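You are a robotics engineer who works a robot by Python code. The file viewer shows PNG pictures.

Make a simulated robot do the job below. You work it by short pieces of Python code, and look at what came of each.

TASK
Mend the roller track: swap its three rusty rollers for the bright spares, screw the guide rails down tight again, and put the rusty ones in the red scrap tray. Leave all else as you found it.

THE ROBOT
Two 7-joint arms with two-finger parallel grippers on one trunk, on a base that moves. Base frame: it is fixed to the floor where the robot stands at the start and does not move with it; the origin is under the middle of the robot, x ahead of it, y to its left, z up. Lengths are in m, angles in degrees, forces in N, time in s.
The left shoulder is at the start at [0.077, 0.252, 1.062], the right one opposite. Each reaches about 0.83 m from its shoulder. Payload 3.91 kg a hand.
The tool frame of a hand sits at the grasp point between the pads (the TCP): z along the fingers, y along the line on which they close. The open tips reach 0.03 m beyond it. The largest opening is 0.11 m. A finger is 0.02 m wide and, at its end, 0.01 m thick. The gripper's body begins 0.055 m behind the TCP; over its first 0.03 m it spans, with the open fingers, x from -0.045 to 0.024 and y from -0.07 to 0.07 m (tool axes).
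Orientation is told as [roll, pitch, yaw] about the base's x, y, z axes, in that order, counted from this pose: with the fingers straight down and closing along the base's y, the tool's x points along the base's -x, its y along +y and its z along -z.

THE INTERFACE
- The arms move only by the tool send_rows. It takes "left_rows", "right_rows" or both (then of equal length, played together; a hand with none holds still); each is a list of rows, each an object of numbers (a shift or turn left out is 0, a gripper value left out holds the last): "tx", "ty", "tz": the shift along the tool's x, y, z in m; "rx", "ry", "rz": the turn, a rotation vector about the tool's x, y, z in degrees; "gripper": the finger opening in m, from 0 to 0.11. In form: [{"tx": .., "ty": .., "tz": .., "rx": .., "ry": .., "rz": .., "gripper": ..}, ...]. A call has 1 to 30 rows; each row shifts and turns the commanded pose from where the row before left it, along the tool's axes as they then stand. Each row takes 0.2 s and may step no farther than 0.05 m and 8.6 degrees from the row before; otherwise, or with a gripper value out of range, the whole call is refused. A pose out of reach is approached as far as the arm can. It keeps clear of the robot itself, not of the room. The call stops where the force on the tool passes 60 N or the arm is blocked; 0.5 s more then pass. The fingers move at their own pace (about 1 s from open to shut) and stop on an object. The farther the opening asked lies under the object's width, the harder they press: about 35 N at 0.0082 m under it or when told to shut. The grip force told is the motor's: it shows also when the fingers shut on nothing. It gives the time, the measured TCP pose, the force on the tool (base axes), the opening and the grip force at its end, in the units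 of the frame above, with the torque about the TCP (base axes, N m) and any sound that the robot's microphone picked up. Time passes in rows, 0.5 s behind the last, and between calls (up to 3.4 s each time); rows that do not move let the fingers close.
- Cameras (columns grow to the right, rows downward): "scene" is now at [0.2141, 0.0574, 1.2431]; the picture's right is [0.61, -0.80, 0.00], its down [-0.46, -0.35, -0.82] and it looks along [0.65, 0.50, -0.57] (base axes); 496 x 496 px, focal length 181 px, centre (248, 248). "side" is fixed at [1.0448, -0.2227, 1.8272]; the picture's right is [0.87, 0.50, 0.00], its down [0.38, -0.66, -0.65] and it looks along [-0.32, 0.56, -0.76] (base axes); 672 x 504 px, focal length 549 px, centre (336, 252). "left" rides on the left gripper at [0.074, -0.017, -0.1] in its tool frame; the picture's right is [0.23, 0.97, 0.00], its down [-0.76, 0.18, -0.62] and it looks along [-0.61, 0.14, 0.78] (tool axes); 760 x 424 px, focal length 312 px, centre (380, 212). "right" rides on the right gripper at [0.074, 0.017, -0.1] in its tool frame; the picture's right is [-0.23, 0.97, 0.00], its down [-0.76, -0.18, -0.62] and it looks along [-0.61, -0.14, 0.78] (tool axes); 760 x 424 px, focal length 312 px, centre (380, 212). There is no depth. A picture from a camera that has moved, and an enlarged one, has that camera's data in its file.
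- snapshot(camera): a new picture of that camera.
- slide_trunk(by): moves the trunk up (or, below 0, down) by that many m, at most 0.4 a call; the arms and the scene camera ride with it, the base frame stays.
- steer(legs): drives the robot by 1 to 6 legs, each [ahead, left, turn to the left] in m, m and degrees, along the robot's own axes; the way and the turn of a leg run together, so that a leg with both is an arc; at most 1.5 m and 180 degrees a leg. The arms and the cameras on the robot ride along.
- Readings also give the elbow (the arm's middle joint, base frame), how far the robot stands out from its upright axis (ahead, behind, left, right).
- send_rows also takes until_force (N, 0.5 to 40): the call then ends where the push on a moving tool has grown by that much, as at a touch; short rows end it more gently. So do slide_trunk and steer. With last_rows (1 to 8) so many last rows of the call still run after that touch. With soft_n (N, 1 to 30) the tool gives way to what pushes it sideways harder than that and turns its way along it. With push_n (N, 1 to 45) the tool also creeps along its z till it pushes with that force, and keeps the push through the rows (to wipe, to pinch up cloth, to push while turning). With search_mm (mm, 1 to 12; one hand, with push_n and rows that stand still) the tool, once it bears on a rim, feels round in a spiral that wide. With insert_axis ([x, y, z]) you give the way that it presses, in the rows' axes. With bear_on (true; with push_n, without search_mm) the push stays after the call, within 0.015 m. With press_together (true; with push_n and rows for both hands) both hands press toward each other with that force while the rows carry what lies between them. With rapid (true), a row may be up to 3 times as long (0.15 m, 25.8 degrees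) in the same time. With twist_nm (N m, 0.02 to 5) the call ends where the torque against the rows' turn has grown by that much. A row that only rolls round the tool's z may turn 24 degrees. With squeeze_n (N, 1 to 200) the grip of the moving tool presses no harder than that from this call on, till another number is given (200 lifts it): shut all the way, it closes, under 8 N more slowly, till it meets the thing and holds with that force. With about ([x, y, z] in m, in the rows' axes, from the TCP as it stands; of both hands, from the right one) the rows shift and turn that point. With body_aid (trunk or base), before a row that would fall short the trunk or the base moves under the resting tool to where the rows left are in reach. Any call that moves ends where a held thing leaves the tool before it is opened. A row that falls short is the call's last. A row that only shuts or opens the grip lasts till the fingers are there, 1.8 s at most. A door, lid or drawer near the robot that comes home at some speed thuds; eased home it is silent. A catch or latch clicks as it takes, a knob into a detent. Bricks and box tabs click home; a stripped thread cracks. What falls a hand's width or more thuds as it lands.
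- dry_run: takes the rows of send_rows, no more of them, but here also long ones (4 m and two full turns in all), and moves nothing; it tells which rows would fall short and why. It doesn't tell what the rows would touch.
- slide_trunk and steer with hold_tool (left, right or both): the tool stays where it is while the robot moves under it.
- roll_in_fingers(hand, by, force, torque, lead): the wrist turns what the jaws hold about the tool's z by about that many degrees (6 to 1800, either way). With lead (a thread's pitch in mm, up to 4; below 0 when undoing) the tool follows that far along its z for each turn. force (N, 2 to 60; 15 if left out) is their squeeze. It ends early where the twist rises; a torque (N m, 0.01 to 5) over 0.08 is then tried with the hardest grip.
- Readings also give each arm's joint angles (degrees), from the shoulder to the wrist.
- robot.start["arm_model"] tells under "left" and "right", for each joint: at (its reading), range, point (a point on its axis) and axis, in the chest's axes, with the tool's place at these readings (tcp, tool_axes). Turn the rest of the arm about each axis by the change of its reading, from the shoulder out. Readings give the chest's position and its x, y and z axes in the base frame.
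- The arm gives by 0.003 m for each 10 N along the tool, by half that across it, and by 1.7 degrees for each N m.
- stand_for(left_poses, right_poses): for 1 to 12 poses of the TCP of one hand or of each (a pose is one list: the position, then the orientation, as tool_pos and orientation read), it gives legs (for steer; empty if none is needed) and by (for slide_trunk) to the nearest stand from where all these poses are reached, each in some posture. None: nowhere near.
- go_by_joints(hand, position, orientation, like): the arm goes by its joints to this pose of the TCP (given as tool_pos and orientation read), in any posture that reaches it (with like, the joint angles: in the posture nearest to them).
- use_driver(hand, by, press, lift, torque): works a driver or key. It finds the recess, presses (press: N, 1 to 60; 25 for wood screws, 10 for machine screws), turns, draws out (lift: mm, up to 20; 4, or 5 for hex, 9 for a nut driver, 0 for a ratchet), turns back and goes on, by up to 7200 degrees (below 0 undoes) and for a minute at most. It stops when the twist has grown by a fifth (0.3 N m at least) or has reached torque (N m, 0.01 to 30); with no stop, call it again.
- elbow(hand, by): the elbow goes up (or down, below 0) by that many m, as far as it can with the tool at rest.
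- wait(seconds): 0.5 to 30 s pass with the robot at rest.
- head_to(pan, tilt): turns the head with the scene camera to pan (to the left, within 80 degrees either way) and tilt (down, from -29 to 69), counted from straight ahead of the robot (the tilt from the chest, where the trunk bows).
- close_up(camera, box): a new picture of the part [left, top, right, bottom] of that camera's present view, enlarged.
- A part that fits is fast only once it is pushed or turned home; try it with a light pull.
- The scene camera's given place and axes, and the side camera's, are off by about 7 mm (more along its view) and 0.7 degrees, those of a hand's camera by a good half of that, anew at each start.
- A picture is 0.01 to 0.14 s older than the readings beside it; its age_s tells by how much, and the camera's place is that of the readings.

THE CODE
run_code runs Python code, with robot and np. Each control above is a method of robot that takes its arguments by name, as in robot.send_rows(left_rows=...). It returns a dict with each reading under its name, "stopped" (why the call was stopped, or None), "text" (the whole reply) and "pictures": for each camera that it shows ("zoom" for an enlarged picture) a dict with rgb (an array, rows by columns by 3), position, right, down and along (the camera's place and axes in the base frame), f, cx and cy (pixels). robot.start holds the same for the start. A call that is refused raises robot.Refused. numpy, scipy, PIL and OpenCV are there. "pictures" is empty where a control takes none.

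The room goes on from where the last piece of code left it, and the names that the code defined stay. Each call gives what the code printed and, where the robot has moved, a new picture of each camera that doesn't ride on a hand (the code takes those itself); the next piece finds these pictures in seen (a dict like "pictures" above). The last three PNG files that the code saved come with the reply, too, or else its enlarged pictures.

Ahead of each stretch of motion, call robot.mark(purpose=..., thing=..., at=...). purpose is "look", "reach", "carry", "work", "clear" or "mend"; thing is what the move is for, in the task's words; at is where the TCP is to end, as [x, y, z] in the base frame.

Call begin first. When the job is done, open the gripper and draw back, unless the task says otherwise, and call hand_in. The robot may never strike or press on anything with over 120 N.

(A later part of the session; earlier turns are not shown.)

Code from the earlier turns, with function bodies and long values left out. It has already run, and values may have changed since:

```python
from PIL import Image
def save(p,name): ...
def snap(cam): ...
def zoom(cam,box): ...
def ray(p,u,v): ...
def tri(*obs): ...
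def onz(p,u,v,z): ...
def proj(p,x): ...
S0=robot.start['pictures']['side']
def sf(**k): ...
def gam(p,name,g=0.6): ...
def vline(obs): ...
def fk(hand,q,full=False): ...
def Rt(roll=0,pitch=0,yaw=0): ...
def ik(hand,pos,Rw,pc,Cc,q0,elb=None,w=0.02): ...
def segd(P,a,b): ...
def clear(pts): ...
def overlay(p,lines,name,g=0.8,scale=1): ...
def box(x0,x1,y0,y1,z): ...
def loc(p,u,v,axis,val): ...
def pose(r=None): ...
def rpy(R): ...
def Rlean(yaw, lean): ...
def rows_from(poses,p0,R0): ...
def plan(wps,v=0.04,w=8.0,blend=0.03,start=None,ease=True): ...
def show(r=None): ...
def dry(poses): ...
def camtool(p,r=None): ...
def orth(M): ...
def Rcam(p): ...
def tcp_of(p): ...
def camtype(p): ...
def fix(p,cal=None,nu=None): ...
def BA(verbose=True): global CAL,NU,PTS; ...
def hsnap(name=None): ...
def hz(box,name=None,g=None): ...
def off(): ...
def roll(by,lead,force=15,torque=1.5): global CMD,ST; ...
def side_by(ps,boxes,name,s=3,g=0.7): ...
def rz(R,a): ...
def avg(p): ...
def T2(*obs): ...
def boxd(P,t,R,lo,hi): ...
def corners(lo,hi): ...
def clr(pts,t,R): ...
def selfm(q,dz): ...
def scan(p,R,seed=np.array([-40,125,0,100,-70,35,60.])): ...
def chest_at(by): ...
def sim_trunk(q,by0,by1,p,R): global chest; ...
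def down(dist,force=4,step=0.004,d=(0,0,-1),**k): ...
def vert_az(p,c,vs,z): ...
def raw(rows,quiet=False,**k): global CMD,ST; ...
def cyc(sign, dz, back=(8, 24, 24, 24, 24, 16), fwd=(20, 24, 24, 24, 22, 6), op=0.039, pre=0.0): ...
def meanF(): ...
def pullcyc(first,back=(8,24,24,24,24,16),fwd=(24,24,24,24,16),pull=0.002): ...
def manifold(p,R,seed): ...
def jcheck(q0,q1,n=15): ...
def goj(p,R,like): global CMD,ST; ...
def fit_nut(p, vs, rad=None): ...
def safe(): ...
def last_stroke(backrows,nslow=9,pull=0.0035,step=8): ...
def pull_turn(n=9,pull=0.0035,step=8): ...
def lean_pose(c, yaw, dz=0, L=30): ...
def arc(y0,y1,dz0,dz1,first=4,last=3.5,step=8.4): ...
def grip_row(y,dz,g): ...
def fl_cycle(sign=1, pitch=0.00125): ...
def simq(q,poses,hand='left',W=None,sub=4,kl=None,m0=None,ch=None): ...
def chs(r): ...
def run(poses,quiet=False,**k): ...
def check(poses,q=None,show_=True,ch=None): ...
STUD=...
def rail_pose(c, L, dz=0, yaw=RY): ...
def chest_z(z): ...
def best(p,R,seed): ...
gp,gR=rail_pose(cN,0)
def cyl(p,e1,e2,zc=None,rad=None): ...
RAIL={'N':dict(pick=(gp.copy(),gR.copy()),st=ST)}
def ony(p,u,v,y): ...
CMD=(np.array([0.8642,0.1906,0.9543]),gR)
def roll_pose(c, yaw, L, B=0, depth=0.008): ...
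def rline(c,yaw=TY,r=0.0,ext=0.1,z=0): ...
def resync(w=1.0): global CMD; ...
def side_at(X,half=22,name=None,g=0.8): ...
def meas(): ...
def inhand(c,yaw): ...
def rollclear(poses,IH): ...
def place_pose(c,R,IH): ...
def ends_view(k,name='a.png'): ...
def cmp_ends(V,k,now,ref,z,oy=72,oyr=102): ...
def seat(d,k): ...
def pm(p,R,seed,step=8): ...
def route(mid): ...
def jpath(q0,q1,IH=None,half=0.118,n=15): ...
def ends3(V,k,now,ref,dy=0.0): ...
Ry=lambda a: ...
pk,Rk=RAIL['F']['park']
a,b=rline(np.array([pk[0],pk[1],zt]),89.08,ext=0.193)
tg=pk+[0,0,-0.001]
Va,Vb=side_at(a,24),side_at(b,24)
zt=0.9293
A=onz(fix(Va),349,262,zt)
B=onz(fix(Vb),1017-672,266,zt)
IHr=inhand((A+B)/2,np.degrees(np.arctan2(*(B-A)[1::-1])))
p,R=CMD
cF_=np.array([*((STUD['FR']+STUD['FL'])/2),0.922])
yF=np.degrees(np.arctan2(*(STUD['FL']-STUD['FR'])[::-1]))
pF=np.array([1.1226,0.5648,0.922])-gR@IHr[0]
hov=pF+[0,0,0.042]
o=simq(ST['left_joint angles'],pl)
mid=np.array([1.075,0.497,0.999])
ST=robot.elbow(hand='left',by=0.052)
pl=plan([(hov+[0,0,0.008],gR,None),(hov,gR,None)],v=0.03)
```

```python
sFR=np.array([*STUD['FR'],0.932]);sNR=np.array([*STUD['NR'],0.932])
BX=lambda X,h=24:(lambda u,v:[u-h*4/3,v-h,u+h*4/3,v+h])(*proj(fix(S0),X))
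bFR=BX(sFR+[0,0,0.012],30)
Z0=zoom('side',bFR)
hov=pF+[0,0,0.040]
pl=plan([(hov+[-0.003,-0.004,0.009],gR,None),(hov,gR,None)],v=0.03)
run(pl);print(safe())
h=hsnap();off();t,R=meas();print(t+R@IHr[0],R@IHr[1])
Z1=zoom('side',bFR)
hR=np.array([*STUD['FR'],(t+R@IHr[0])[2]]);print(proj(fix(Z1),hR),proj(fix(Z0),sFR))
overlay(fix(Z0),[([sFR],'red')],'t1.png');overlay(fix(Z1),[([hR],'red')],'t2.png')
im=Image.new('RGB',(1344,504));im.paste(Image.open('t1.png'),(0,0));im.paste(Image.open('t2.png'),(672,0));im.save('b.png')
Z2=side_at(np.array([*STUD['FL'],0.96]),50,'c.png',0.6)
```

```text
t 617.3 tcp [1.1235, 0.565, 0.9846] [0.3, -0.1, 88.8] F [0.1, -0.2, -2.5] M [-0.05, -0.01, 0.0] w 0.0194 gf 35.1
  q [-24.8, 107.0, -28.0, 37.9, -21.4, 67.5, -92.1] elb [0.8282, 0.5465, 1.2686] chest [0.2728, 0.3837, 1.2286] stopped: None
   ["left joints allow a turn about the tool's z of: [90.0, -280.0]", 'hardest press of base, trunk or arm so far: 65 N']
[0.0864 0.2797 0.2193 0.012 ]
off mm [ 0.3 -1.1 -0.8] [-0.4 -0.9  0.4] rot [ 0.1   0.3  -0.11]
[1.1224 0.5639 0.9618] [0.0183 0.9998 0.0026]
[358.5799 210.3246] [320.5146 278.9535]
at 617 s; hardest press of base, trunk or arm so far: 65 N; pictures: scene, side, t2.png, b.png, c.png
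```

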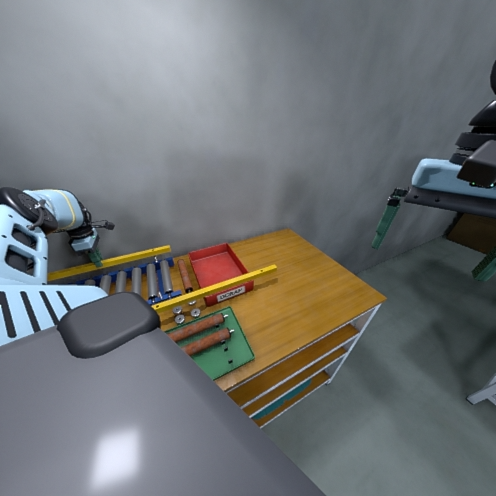

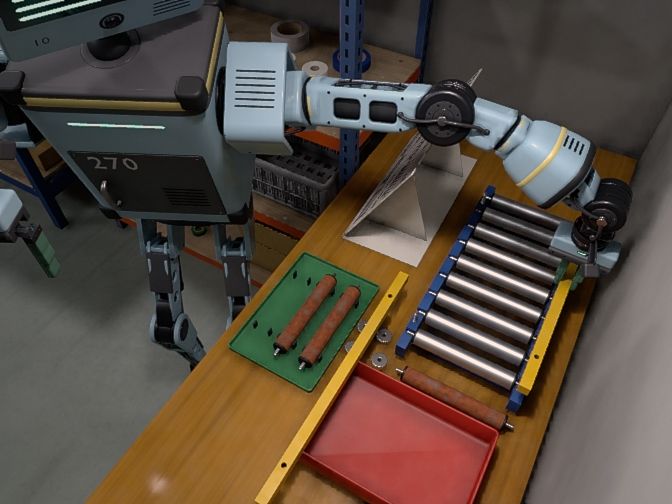

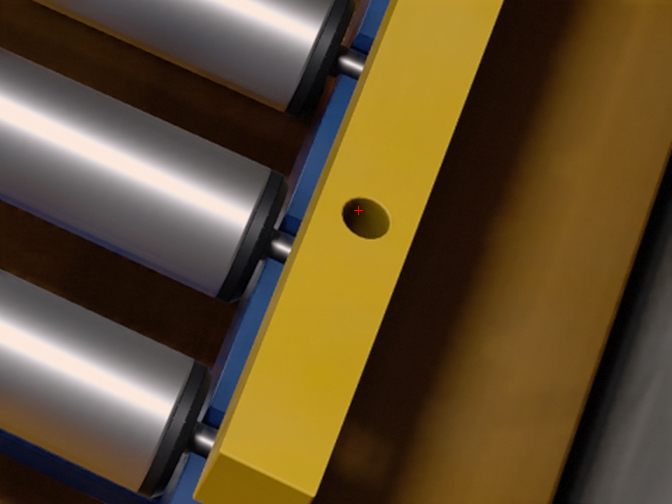

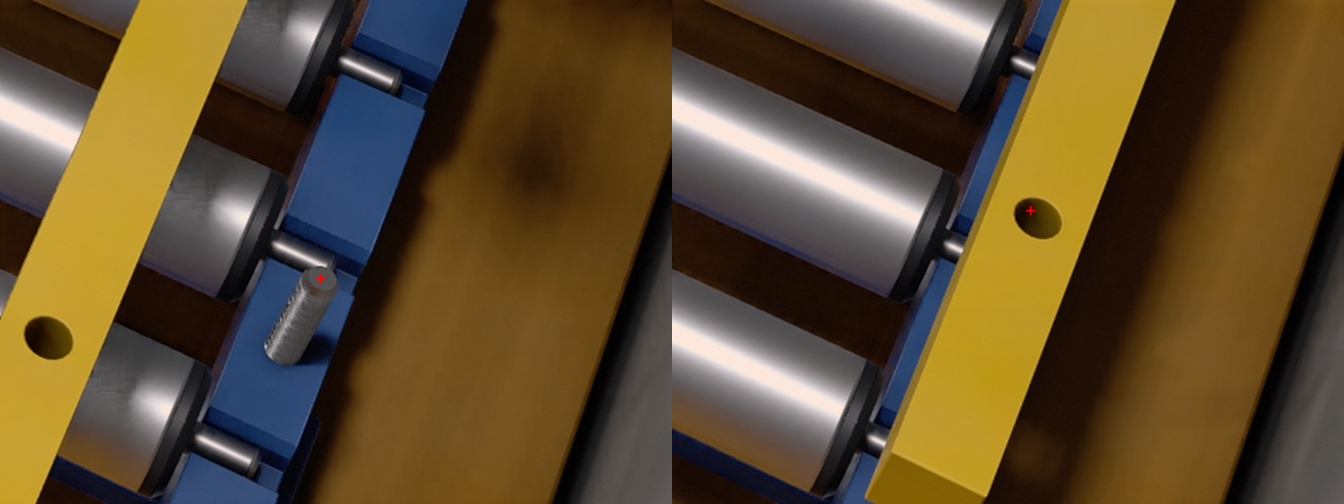

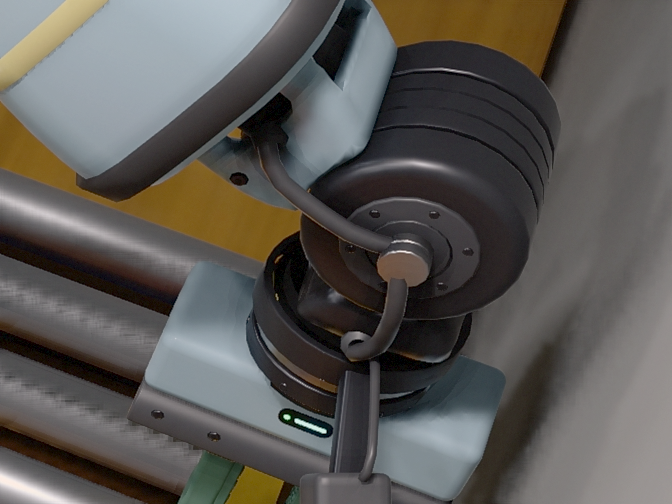

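```python
def rail_edges(Z,z,x0,ys,half=0.018):
    q=fix(Z);im=Z['rgb'].astype(float);out=[]
    import scipy.ndimage as ni
    for y in ys:
        xs=np.linspace(x0-half,x0+half,361)
        uv=np.array([proj(q,[x,y,z]) for x in xs])
        if uv.min()<1 or uv[:,0].max()>im.shape[1]-2 or uv[:,1].max()>im.shape[0]-2: continue
        g=ni.map_coordinates((im[...,0]+im[...,1])/2-im[...,2],[uv[:,1]-0.5,uv[:,0]-0.5],order=1)
        g=ni.gaussian_filter1d(g,2);top=np.median(g[165:196])
        i=180
        while i<360 and g[i]>0.5*(top+g[340:].mean()): i+=1
        out.append((y,xs[i]))
    return np.array(out)
zt=(t+R@IHr[0])[2]
Zw=side_at(np.array([1.12,0.435,zt]),64,'c.png')
E=rail_edges(Zw,zt,1.121,np.arange(0.335,0.525,0.005));k=np.polyfit(E[:,0],E[:,1],1)
print(k,90-np.degrees(np.arctan(k[0])),((E[:,1]-np.polyval(k,E[:,0]))*1000).round(1))
print('hole',onz(fix(Z1),366,218,zt-0.0005),STUD['FR'], 'edge at hole',np.polyval(k,0.372),'at left stud',np.polyval(k,0.7578),STUD['FL'])
Zr=RAIL['F']['lift'][1]
print('ref hole',onz(fix(Zr),376,224,0.966))
E0=rail_edges(Zr,0.966,1.12,np.arange(0.335,0.45,0.005));k0=np.polyfit(E0[:,0],E0[:,1],1);print(k0,90-np.degrees(np.arctan(k0[0])),np.polyval(k0,0.372))
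```

```text
[0.0175 1.1239] 88.99838198285245 [-0.1 -0.1 -0.1 -0.1 -0.1 -0.   0.1  0.4  0.2  0.   0.  -0.1 -0.1 -0.  -0.  -0.   0.1  0.1  0.   0.   0.  -0.  -0.  -0.  -0.   0.   0.   0.   0.
 -0.  -0.  -0.  -0.   0.   0.  -0.1 -0.1  0.1]
hole [1.1201 0.371  0.9613] [1.1182 0.3717] edge at hole 1.130358623481781 at left stud 1.1371036857424226 [1.124  0.7578]
ref hole [1.1183 0.37   0.966 ]
[0.015  1.1231] 89.14062775635536 1.1286560869565216
at 617 s; hardest press of base, trunk or arm so far: 65 N; pictures: c.png
```

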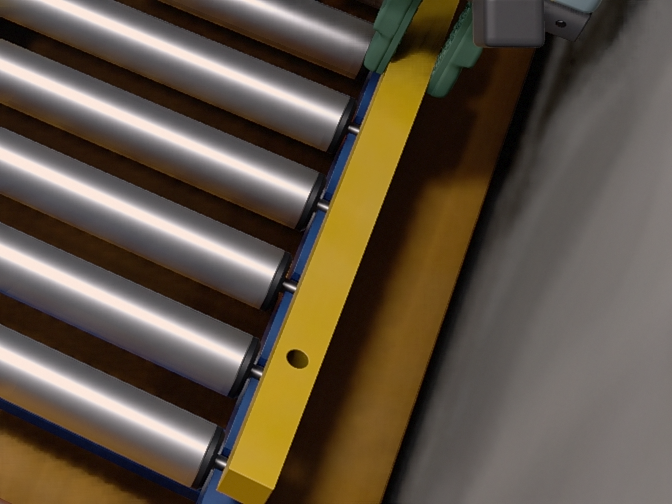

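```python
p,R=CMD
R=rz(R,0.14);p=p+[-0.0021,0.0007,0]
run([(p+[0,0,-0.002],R,None),(p+[0,0,-0.004],R,None)])
def rail_meas(x0,key,zoom_box):
    h=hsnap();off();t,R=meas();c=t+R@IHr[0];zt=c[2];print('rail',c,R@IHr[1])
    Zw=side_at(np.array([x0,0.435,zt]),64)
    E=rail_edges(Zw,zt,x0,np.arange(0.335,0.525,0.005));k=np.polyfit(E[:,0],E[:,1],1)
    s0,s1=STUD[key+'R'],STUD[key+'L']
    print('yaw',90-np.degrees(np.arctan(k[0])),'dx right',(np.polyval(k,s0[1])-0.0103-s0[0])*1000,'dx left',(np.polyval(k,s1[1])-0.0103-s1[0])*1000,'res',np.std(E[:,1]-np.polyval(k,E[:,0]))*1000)
    Z=zoom('side',zoom_box);overlay(fix(Z),[([np.array([*s0,zt])],'red')],'b.png');return Z,zt
Z1,zt=rail_meas(1.121,'F',bFR)
```

```text
t 618.1 tcp [1.1205, 0.5654, 0.9814] [0.3, -0.1, 88.8] F [-0.3, -0.1, -2.5] M [0.0, 0.02, -0.04] w 0.0194 gf 35.1
  q [-23.3, 107.1, -29.5, 39.3, -21.5, 66.5, -91.9] elb [0.8335, 0.5465, 1.2712] chest [0.2728, 0.3838, 1.2286] stopped: None
   ["left joints allow a turn about the tool's z of: [90.0, -280.0]", 'hardest press of base, trunk or arm so far: 65 N']
off mm [-0.6 -1.4  0. ] [ 0.2 -1.5  1.7] rot [-0.    0.25 -0.36]
rail [1.1202 0.5641 0.9589] [0.0192 0.9998 0.0017]
yaw 89.00527619785076 dx right -0.0056947149582597945 dx left 0.89814027792956 res 0.08413800356734731
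at 618 s; hardest press of base, trunk or arm so far: 65 N; pictures: scene, side, b.png
```

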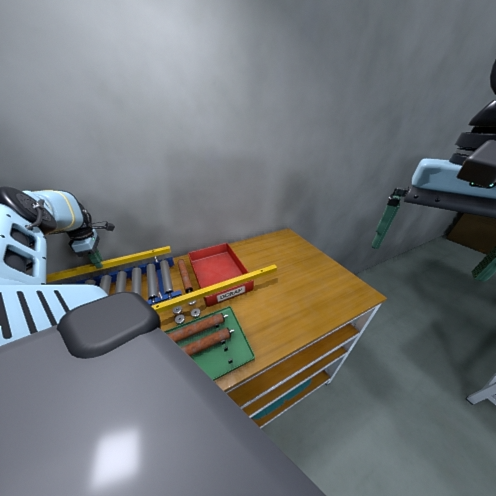

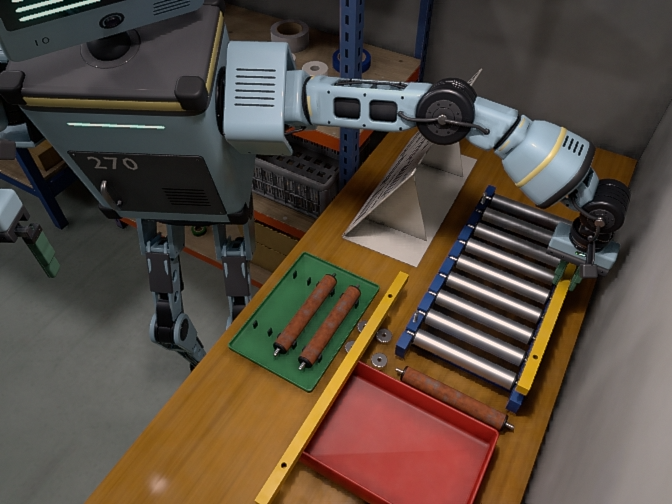

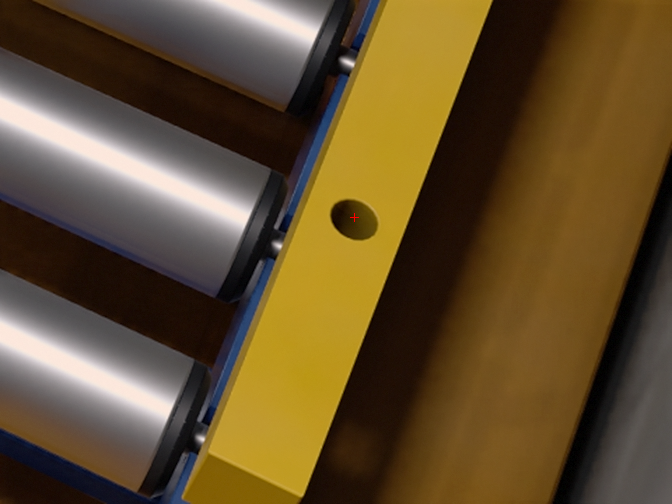

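```python
p,R=CMD;R=rz(R,0.1)
ps=[(p+[0,0.0003,-z],R,None) for z in [0.003,0.006,0.009,0.012,0.016,0.02,0.024,0.028,0.032,0.035,0.038,0.041]]
run(ps,until_force=5);print(safe())
h=hsnap('a.png');off();t,R=meas();print(t+R@IHr[0])
Z=zoom('side',bFR);gam(Z,'b.png',0.8)
```

```text
t 620.8 tcp [1.1214, 0.5651, 0.9425] [0.1, 0.0, 88.9] F [0.2, 0.5, 2.9] M [-0.05, -0.07, 0.02] w 0.0196 gf 34.8
  q [-37.6, 104.1, -16.0, 36.6, -21.7, 64.0, -92.4] elb [0.8345, 0.5478, 1.2437] chest [0.2724, 0.3849, 1.2269] stopped: None
   ["left joints allow a turn about the tool's z of: [80.0, -280.0]", 'hardest press of base, trunk or arm so far: 65 N']
[0.0636 0.2738 0.2181 0.015 ]
off mm [ 0.3 -2.   2.1] [ 0.7 -2.3  2.9] rot [-0.01  0.01 -0.38]
[1.121  0.5637 0.9195]
at 621 s; hardest press of base, trunk or arm so far: 65 N; pictures: scene, side, a.png, b.png
```

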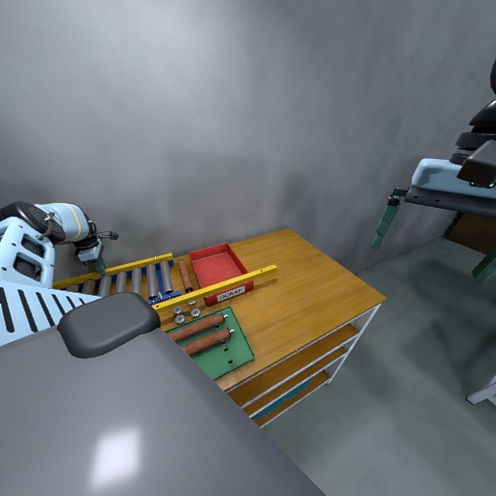

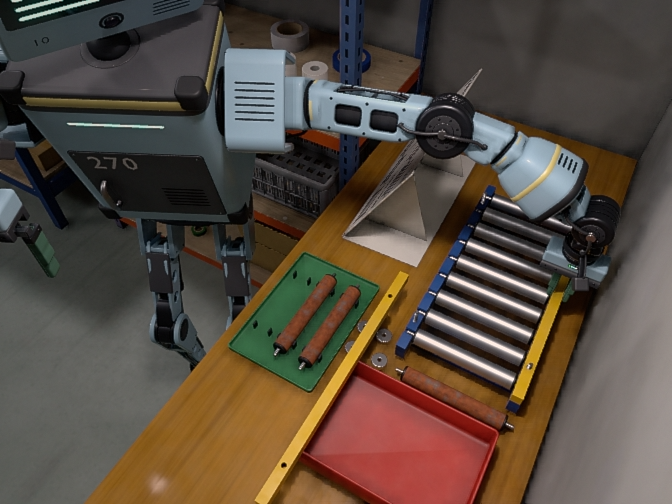

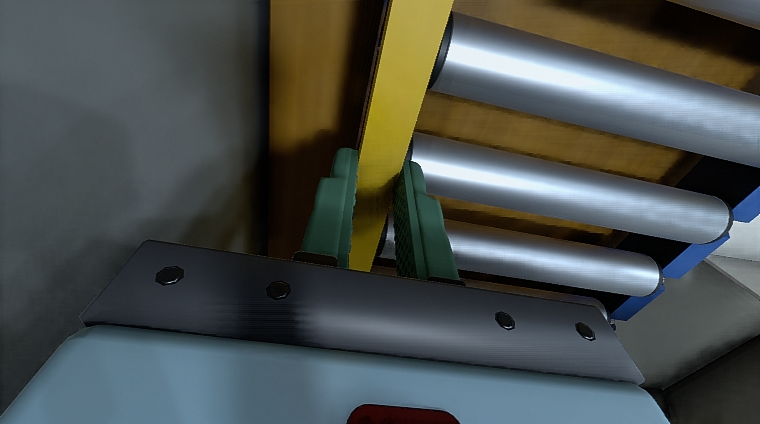

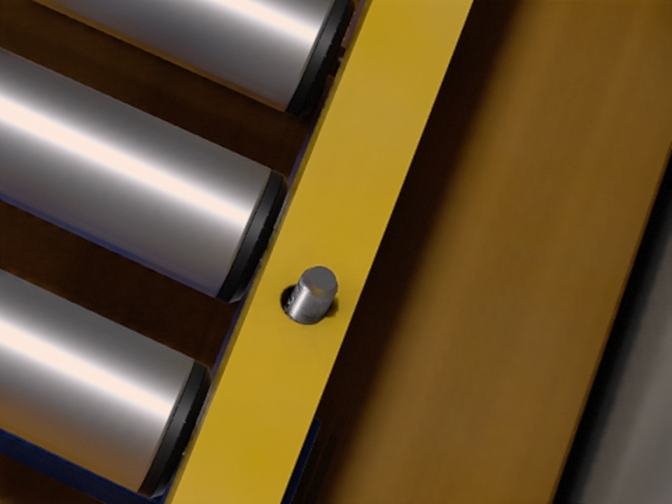

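```python
resync()
p,R=CMD
pk,Rk=RAIL['N']['park']
# near rail holes from the side camera, before the arm hides them
a,b=rline(np.array([pk[0],pk[1],0.9293]),89.08,ext=0.193)
Va,Vb=side_at(a,24),side_at(b,24)
side_by([Va,Vb],[(0,0,672,504)]*2,'b.png',1,0.8)
pl=plan([(p+[0,0,0.035],R,0.031),(np.array([1.02,0.42,0.995]),Rk,0.031),(pk+[0.006,0.008,0.045],Rk,0.031),(pk+[0,0,0.022],Rk,0.031)],v=0.038,blend=0.025)
q=check(pl)
for P,R_,g in pl: print(P.round(3),g)
```

```text
n 16 clear [0.075 0.195 0.218 0.015] at [0 7 1 0] ens [0.075, 0.075, 0.046] err 0.0 q [-26. 145.  -1. 107. -47.  34. -11.] elb [0.769 0.376 1.405] margin J2 2
[1.122 0.565 0.959] 0.031
[1.112 0.551 0.98 ] 0.031
[1.091 0.521 0.983] 0.031
[1.07  0.491 0.987] 0.031
[1.049 0.462 0.99 ] 0.031
[1.028 0.432 0.993] 0.031
[1.006 0.404 0.995] 0.031
[0.982 0.376 0.995] 0.031
[0.958 0.348 0.995] 0.031
[0.935 0.321 0.995] 0.031
[0.911 0.293 0.996] 0.031
[0.887 0.266 0.996] 0.031
[0.863 0.238 0.996] 0.031
[0.84  0.211 0.996] 0.031
[0.827 0.196 0.983] 0.031
[0.825 0.192 0.973] 0.031
at 621 s; hardest press of base, trunk or arm so far: 65 N; pictures: b.png
```

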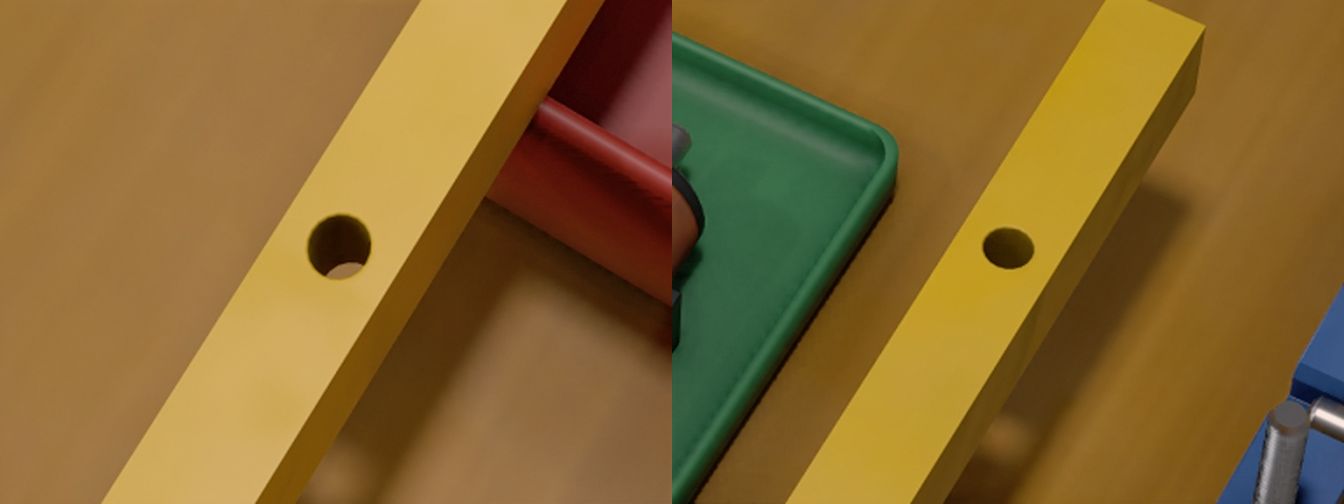

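```python
A=onz(fix(Va),339,247,0.9293);B=onz(fix(Vb),1008-672,248,0.9293);cNp=(A+B)/2;yN=np.degrees(np.arctan2(*(B-A)[1::-1]));print(A,B,np.linalg.norm(A-B),cNp,yN)
gp=np.array([cNp[0]+0.0004,cNp[1],0.950]);Rk=Rt(yaw=yN)
robot.mark(purpose='clear',thing='far guide rail',at=[float(a) for a in p+[0,0,0.035]])
run([(p+[0,0,0.0005],R,0.031)],quiet=True)
robot.mark(purpose='reach',thing='near guide rail',at=[float(a) for a in gp])
pl=plan([(p+[0,0,0.035],R,0.031),(np.array([1.02,0.42,0.995]),Rk,0.031),(gp+[0.006,0.008,0.045],Rk,0.033),(gp+[0,0,0.02],Rk,0.033)],v=0.038,blend=0.025)
run(pl);print(safe())
h=hsnap();off()
overlay(fix(h),[(rline(cNp,yN,r=0.01,ext=0.09),'cyan'),(rline(cNp,yN,r=-0.01,ext=0.09),'cyan')],'a.png',scale=2)
Z=side_at(np.array([*STUD['FL'],0.925]),30,'b.png')
```

```text
[0.8216 0.0001 0.9293] [0.8274 0.386  0.9293] 0.38595553351694156 [0.8245 0.1931 0.9293] 89.14259206870734
t 625.9 tcp [0.8232, 0.1942, 0.9689] [0.1, -0.1, 89.6] F [0.6, 0.2, 0.1] M [0.0, 0.0, 0.02] w 0.0333 gf 0.1
  q [-25.5, 143.6, -0.7, 107.4, -49.1, 35.0, -9.1] elb [0.7708, 0.3778, 1.399] chest [0.2726, 0.383, 1.2256] stopped: None
   ["left joints allow a turn about the tool's z of: [180.0, -180.0]", 'hardest press of base, trunk or arm so far: 65 N']
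[0.2073 0.3003 0.2309 0.3128]
off mm [-1.7  1.1 -1.1] [-2.1  1.2 -0.7] rot [-0.    0.21  0.5 ]
at 626 s; hardest press of base, trunk or arm so far: 65 N; pictures: scene, side, a.png, b.png
```

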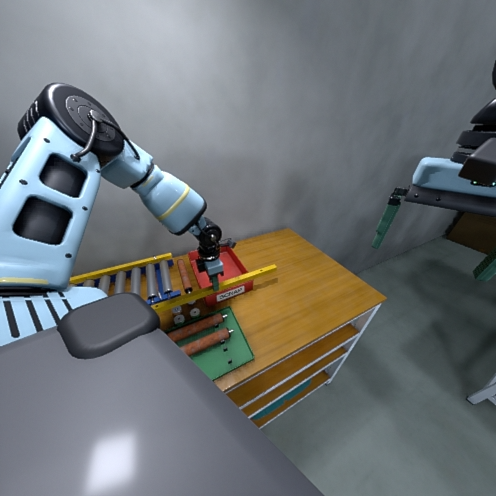

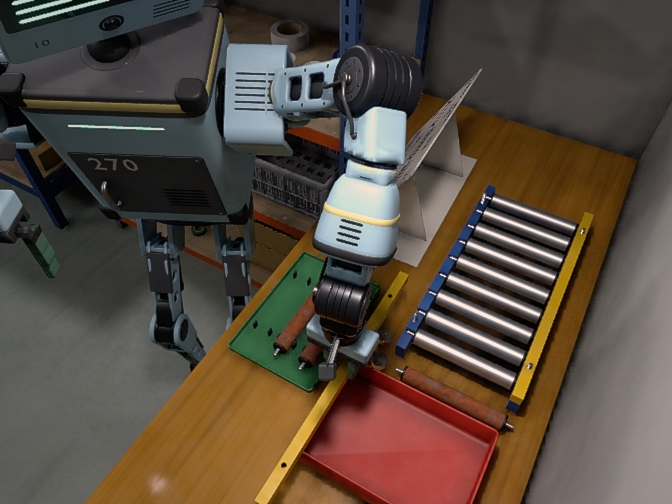

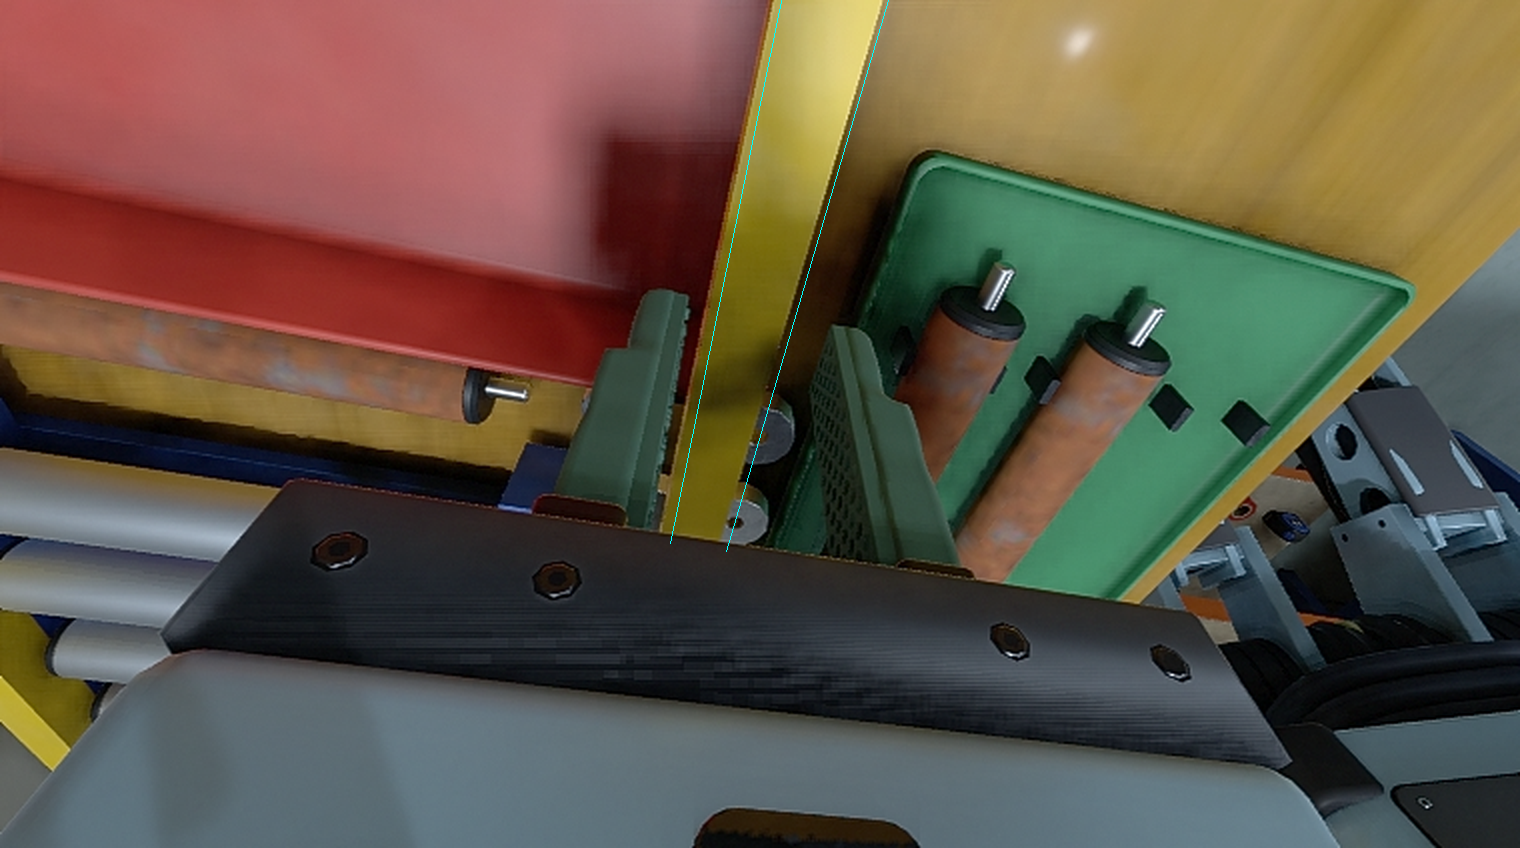

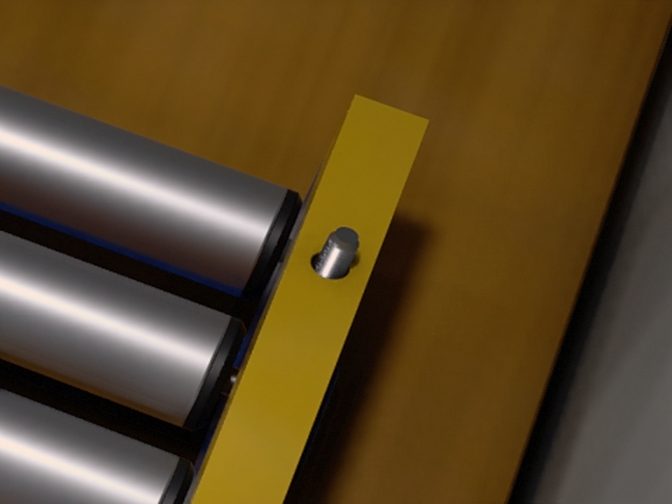

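```python
resync(0.4)
pl=plan([(gp,Rk,None)],v=0.012)
run(pl+[(gp,Rk,0.0)])
h=hsnap('a.png');off();print(meas()[0],rpy(meas()[1]))
Va,Vb=side_at(a,24),side_at(b,24)
side_by([Va,Vb],[(0,0,672,504)]*2,'b.png',1,0.8)
```

```text
t 627.6 tcp [0.8266, 0.1917, 0.9462] [0.1, 0.0, 89.0] F [0.0, -0.4, 0.3] M [0.04, -0.01, -0.02] w 0.0196 gf 35.3
  q [-31.4, 139.2, 4.2, 105.2, -57.7, 36.0, -4.1] elb [0.7904, 0.3852, 1.375] chest [0.2711, 0.3855, 1.2296] stopped: None
   ["left joints allow a turn about the tool's z of: [180.0, -180.0]", 'hardest press of base, trunk or arm so far: 65 N']
off mm [ 1.7 -1.4 -3.8] [ 2.1 -1.1 -3.4] rot [-0.1  -0.01 -0.15]
[0.8268 0.1918 0.9464] [ 0.0419  0.0491 88.9954]
at 628 s; hardest press of base, trunk or arm so far: 65 N; pictures: scene, side, a.png, b.png
```

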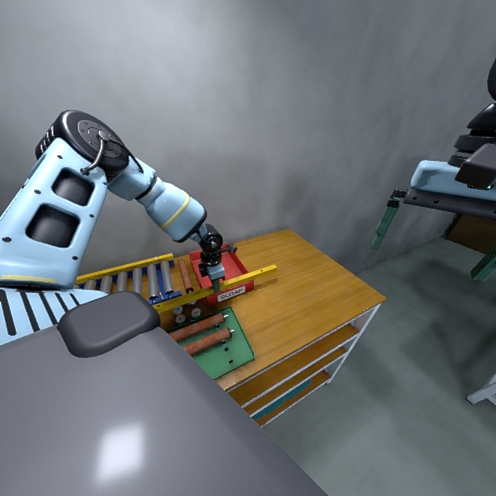

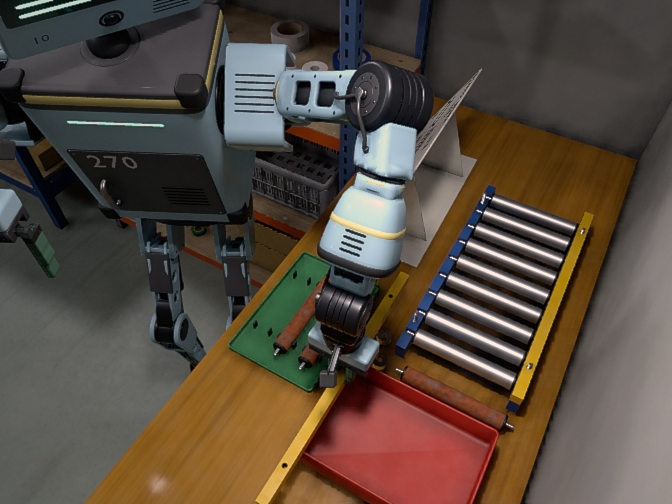

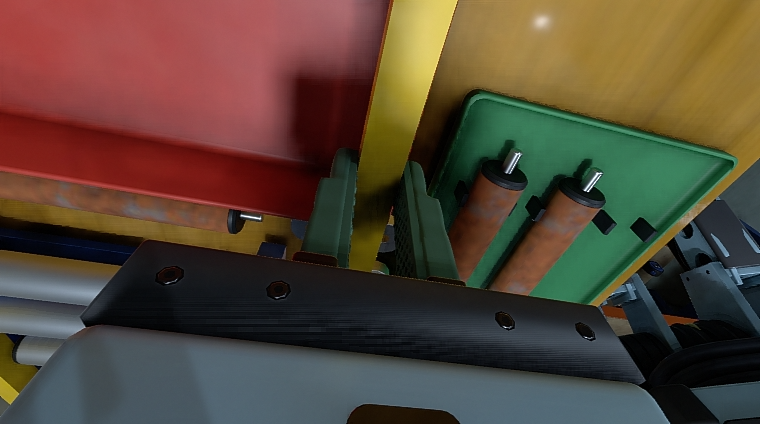

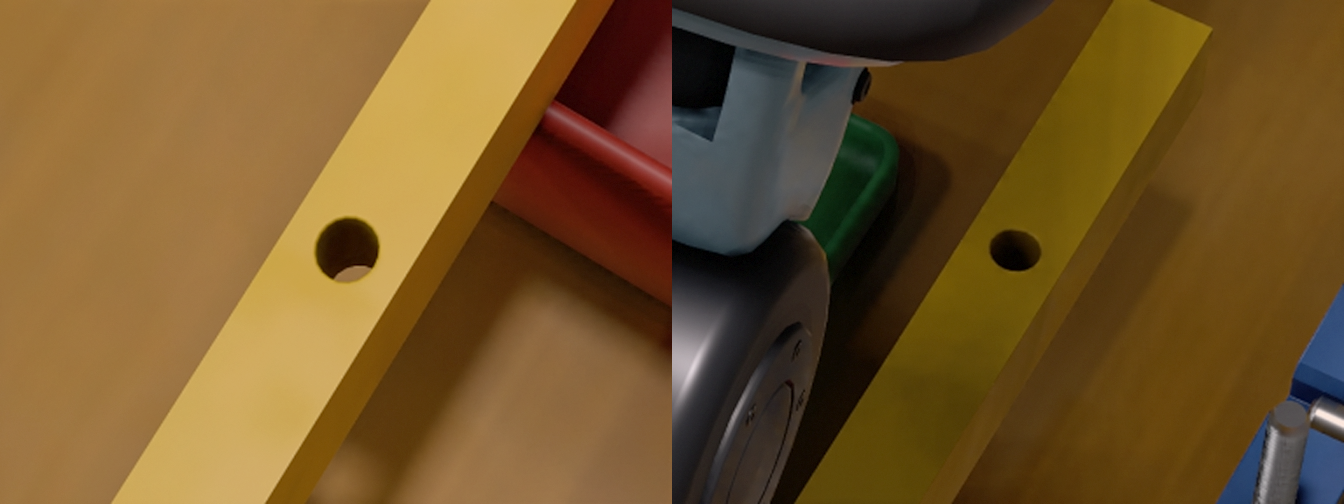

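```python
zt=0.9293
A=onz(fix(Va),348,249,zt);B=onz(fix(Vb),1016-672,250,zt);print(A,B,np.linalg.norm(A-B))
resync()
IHr=inhand((A+B)/2,np.degrees(np.arctan2(*(B-A)[1::-1])));print(IHr)
p,R=CMD
cN_=np.array([*((STUD['NR']+STUD['NL'])/2),0.922]);yN=np.degrees(np.arctan2(*(STUD['NL']-STUD['NR'])[::-1]));print(cN_,yN)
u=R@IHr[1];RN=rz(gR,yN-np.degrees(np.arctan2(*(gR@IHr[1])[1::-1])));print(rpy(RN))
pN=cN_-RN@IHr[0];print(pN)
hov=pN+[0,0,0.040]
pl=plan([(p+[0.002,0,0.041],RN,None),(np.array([0.8905,0.28,0.988]),RN,None),(hov+[0,0,0.008],RN,None),(hov,RN,None)],v=0.036)
check(pl)
o=simq(ST['left_joint angles'],pl)
for (qq,pts,e),P in zip(o,pl): print(qq.round(),pts[3].round(3),P[0].round(3),clr(pts,P[0],P[1]).round(3))
pm(hov,RN,[27,135,-77,114,-42,30,-69],6)
print();pm(pN+[0,0,0.003],RN,[27,135,-77,114,-42,30,-69],6)
```

```text
[0.8229 0.0005 0.9293] [0.8289 0.3864 0.9293] 0.3858594754613986
(array([-0.0016,  0.0009,  0.0171]), array([-1.    ,  0.0021, -0.0009]))
[0.8935 0.5677 0.922 ] 89.03426530648991
[ 0.      0.     88.9116]
[0.8943 0.5661 0.9391]
n 14 clear [0.055 0.054 0.153 0.242] at [11 12 12 13] ens [0.055, 0.053, 0.055] err 0.0 q [ 35. 131. -79. 114. -56.  35. -58.] elb [0.723 0.648 1.412] margin J2 8
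[-29. 139.   4. 106. -57.  38.  -5.] [0.788 0.393 1.383] [0.828 0.192 0.962] [0.197 0.303 0.229 0.309]
[-24. 137.   2. 106. -56.  42.  -7.] [0.787 0.414 1.394] [0.835 0.201 0.987] [0.197 0.293 0.229 0.301]
[-20. 133.  -2. 107. -58.  43. -11.] [0.793 0.443 1.392] [0.855 0.23  0.988] [0.188 0.268 0.229 0.281]
[-15. 129.  -7. 107. -59.  44. -15.] [0.798 0.471 1.388] [0.876 0.259 0.988] [0.169 0.244 0.228 0.261]
[ -9. 127. -14. 107. -61.  44. -18.] [0.798 0.499 1.387] [0.889 0.291 0.988] [0.15  0.218 0.226 0.248]
[ -1. 125. -23. 110. -62.  43. -21.] [0.792 0.525 1.392] [0.891 0.326 0.988] [0.132 0.188 0.221 0.245]
[  6. 126. -32. 113. -62.  41. -24.] [0.783 0.548 1.399] [0.892 0.362 0.988] [0.113 0.158 0.214 0.245]
[ 12. 127. -41. 115. -62.  40. -29.] [0.772 0.567 1.406] [0.892 0.397 0.988] [0.096 0.128 0.207 0.245]
[ 18. 128. -50. 116. -61.  38. -34.] [0.762 0.585 1.411] [0.893 0.432 0.988] [0.082 0.098 0.198 0.244]
[ 23. 129. -58. 116. -59.  36. -40.] [0.75  0.602 1.416] [0.893 0.467 0.987] [0.072 0.071 0.188 0.244]
[ 27. 130. -66. 116. -58.  36. -46.] [0.739 0.619 1.418] [0.893 0.502 0.987] [0.061 0.055 0.176 0.243]
[ 32. 132. -73. 115. -56.  35. -53.] [0.728 0.636 1.418] [0.894 0.537 0.987] [0.055 0.054 0.163 0.243]
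[ 35. 132. -78. 114. -55.  36. -58.] [0.72  0.648 1.417] [0.894 0.562 0.987] [0.056 0.054 0.153 0.242]
[ 35. 131. -79. 114. -56.  35. -58.] [0.723 0.648 1.412] [0.894 0.566 0.979] [0.056 0.058 0.154 0.242]
[ -33.  147.  -72.  114.   66.   42. -157.] [0.781 0.382 1.39 ] [0.056 0.058 0.229 0.242] 0
[ -24.  144.  -72.  114.   56.   34. -150.] [0.776 0.418 1.413] [0.056 0.058 0.229 0.242] 3
[ -17.  142.  -71.  114.   44.   29. -142.] [0.771 0.45  1.427] [0.056 0.058 0.229 0.242] 5
[ -10.  141.  -72.  114.   32.   26. -132.] [0.766 0.477 1.435] [0.056 0.058 0.228 0.242] 6
[  -5.  139.  -72.  114.   20.   23. -121.] [0.761 0.5   1.44 ] [0.056 0.058 0.225 0.242] 8
[   0.  138.  -72.  114.    8.   22. -111.] [0.757 0.521 1.442] [0.056 0.058 0.22  0.242] 9
[   5.  137.  -73.  114.   -5.   22. -100.] [0.752 0.541 1.442] [0.056 0.058 0.214 0.242] 10
[ 11. 136. -74. 114. -17.  23. -89.] [0.747 0.562 1.44 ] [0.056 0.058 0.205 0.242] 11
[ 16. 134. -75. 114. -29.  25. -79.] [0.741 0.584 1.437] [0.056 0.058 0.194 0.242] 13
[ 23. 133. -76. 114. -41.  28. -69.] [0.735 0.609 1.43 ] [0.056 0.058 0.18  0.242] 14
[ 32. 132. -78. 114. -52.  33. -60.] [0.726 0.638 1.418] [0.056 0.058 0.162 0.242] 15
[ 42. 131. -80. 114. -62.  39. -54.] [0.717 0.668 1.4  ] [0.056 0.058 0.141 0.242] 16
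[ 54. 129. -84. 114. -70.  46. -49.] [0.706 0.699 1.375] [0.048 0.058 0.119 0.242] 18
[ 66. 129. -88. 114. -77.  54. -46.] [0.696 0.726 1.343] [0.039 0.058 0.1   0.242] 18
[ 79. 129. -92. 114. -83.  63. -44.] [0.685 0.747 1.306] [0.028 0.058 0.084 0.242] 18
[ 92. 129. -96. 114. -89.  72. -43.] [0.676 0.762 1.265] [0.015 0.058 0.072 0.242] 18
[ 105.  131. -100.  114.  -94.   81.  -43.] [0.668 0.77  1.221] [-0.001  0.058  0.063  0.242] 16
[ 118.  132. -103.  114.  -99.   90.  -44.] [0.662 0.769 1.174] [-0.022  0.058  0.059  0.242] 15
[ 131.  135. -106.  114. -105.   99.  -46.] [0.657 0.759 1.127] [-0.044  0.058  0.06   0.242] 12
[ 143.  137. -107.  114. -111.  109.  -50.] [0.655 0.74  1.082] [-0.065  0.058  0.065  0.242] 6

[ -49.  147.  -68.  112.   80.   50. -164.] [0.797 0.348 1.327] [0.036 0.058 0.229 0.242] 0
[ -38.  143.  -67.  112.   72.   40. -161.] [0.797 0.384 1.362] [0.04  0.058 0.229 0.242] 4
[ -29.  140.  -67.  112.   62.   32. -155.] [0.794 0.421 1.385] [0.043 0.058 0.229 0.242] 7
[ -21.  138.  -67.  112.   51.   26. -147.] [0.79  0.453 1.4  ] [0.044 0.058 0.229 0.242] 9
[ -14.  136.  -68.  112.   39.   22. -138.] [0.786 0.479 1.408] [0.045 0.058 0.228 0.242] 11
[  -9.  134.  -69.  112.   27.   20. -127.] [0.782 0.5   1.412] [0.046 0.058 0.225 0.242] 13
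[  -4.  133.  -70.  112.   14.   18. -117.] [0.778 0.519 1.414] [0.046 0.058 0.222 0.242] 14
[   0.  132.  -71.  112.    2.   18. -106.] [0.775 0.536 1.415] [0.045 0.058 0.217 0.242] 15
[  5. 131. -72. 112. -10.  18. -95.] [0.771 0.552 1.415] [0.045 0.058 0.212 0.242] 16
[ 10. 130. -73. 112. -23.  19. -84.] [0.766 0.57  1.413] [0.044 0.058 0.205 0.242] 17
[ 15. 129. -74. 112. -35.  21. -74.] [0.761 0.589 1.409] [0.042 0.058 0.196 0.242] 18
[ 23. 128. -77. 112. -47.  24. -64.] [0.754 0.612 1.403] [0.039 0.058 0.184 0.242] 19
[ 31. 126. -80. 112. -57.  29. -56.] [0.746 0.639 1.393] [0.035 0.058 0.168 0.242] 21
[ 42. 125. -84. 112. -67.  35. -50.] [0.735 0.667 1.376] [0.03  0.058 0.15  0.242] 22
[ 54. 125. -88. 112. -74.  42. -46.] [0.723 0.696 1.354] [0.023 0.058 0.13  0.242] 22
[ 67. 125. -93. 112. -81.  50. -44.] [0.711 0.721 1.326] [0.014 0.058 0.111 0.242] 22
[ 80. 126. -98. 112. -86.  58. -43.] [0.698 0.742 1.293] [0.004 0.058 0.094 0.242] 21
[  94.  127. -103.  112.  -92.   67.  -42.] [0.686 0.757 1.255] [-0.008  0.058  0.08   0.242] 20
[ 107.  129. -107.  112.  -97.   76.  -43.] [0.674 0.766 1.212] [-0.025  0.058  0.068  0.242] 18
[ 119.  132. -110.  112. -102.   85.  -45.] [0.663 0.767 1.166] [-0.045  0.058  0.06   0.242] 15
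[ 132.  135. -112.  112. -108.   94.  -47.] [0.653 0.758 1.119] [-0.066  0.058  0.057  0.242] 12
[ 143.  139. -113.  112. -115.  103.  -51.] [0.646 0.74  1.073] [-0.072  0.058  0.059  0.242] 8
[ 154.  143. -113.  112. -122.  112.  -56.] [0.643 0.713 1.03 ] [-0.076  0.058  0.068  0.242] 3
at 628 s; hardest press of base, trunk or arm so far: 65 N; pictures: none, as the robot has not moved
```

```python
bNR=BX(sNR+[0,0,0.012],30);Z0=zoom('side',bNR)
sNL=np.array([*STUD['NL'],0.932]);bNL=BX(sNL+[0,0,0.012],30);Z0L=zoom('side',bNL)
overlay(fix(Z0),[([sNR],'red')],'t1.png');overlay(fix(Z0L),[([sNL],'red')],'t2.png')
im=Image.new('RGB',(1344,504));im.paste(Image.open('t1.png'),(0,0));im.paste(Image.open('t2.png'),(672,0));im.save('a.png')
robot.mark(purpose='carry',thing='near guide rail',at=[float(a) for a in pN])
pl=[(p+[0,0,0.004],R,None)]+plan([(p+[0.002,0,0.041],RN,None),(np.array([0.8905,0.28,0.988]),RN,None),(hov+[0,-0.004,0.008],RN,None),(hov,RN,None)],v=0.036,start=(p+[0,0,0.004],R))
run(pl);print(safe())
h=hsnap();off();t,R=meas();c=t+R@IHr[0];print(c,R@IHr[1])
Z1=zoom('side',bNR);overlay(fix(Z1),[([np.array([*STUD['NR'],c[2]])],'red')],'t1.png')
Z1L=zoom('side',bNL);overlay(fix(Z1L),[([np.array([*STUD['NL'],c[2]])],'red')],'t2.png')
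im=Image.new('RGB',(1344,504));im.paste(Image.open('t1.png'),(0,0));im.paste(Image.open('t2.png'),(672,0));im.save('b.png')
import os;os.remove('t1.png');os.remove('t2.png')
```

```text
t 631.0 tcp [0.8934, 0.5668, 0.9803] [0.1, -0.1, 89.0] F [-0.9, 0.4, -2.1] M [0.0, 0.0, 0.02] w 0.0192 gf 35.1
  q [38.9, 131.2, -79.7, 113.7, -59.1, 37.0, -55.4] elb [0.7188, 0.66, 1.4077] chest [0.2715, 0.3855, 1.2299] stopped: None
   ["left joints allow a turn about the tool's z of: [120.0, -320.0]", 'hardest press of base, trunk or arm so far: 65 N']
[0.0553 0.0567 0.1463 0.2429]
off mm [-0.9  0.7  1.2] [0.1 0.8 2.9] rot [-0.02  0.05  0.14]
[0.893  0.5685 0.9641] [0.0149 0.9999 0.0016]
at 631 s; hardest press of base, trunk or arm so far: 65 N; pictures: scene, side, a.png, b.png
```

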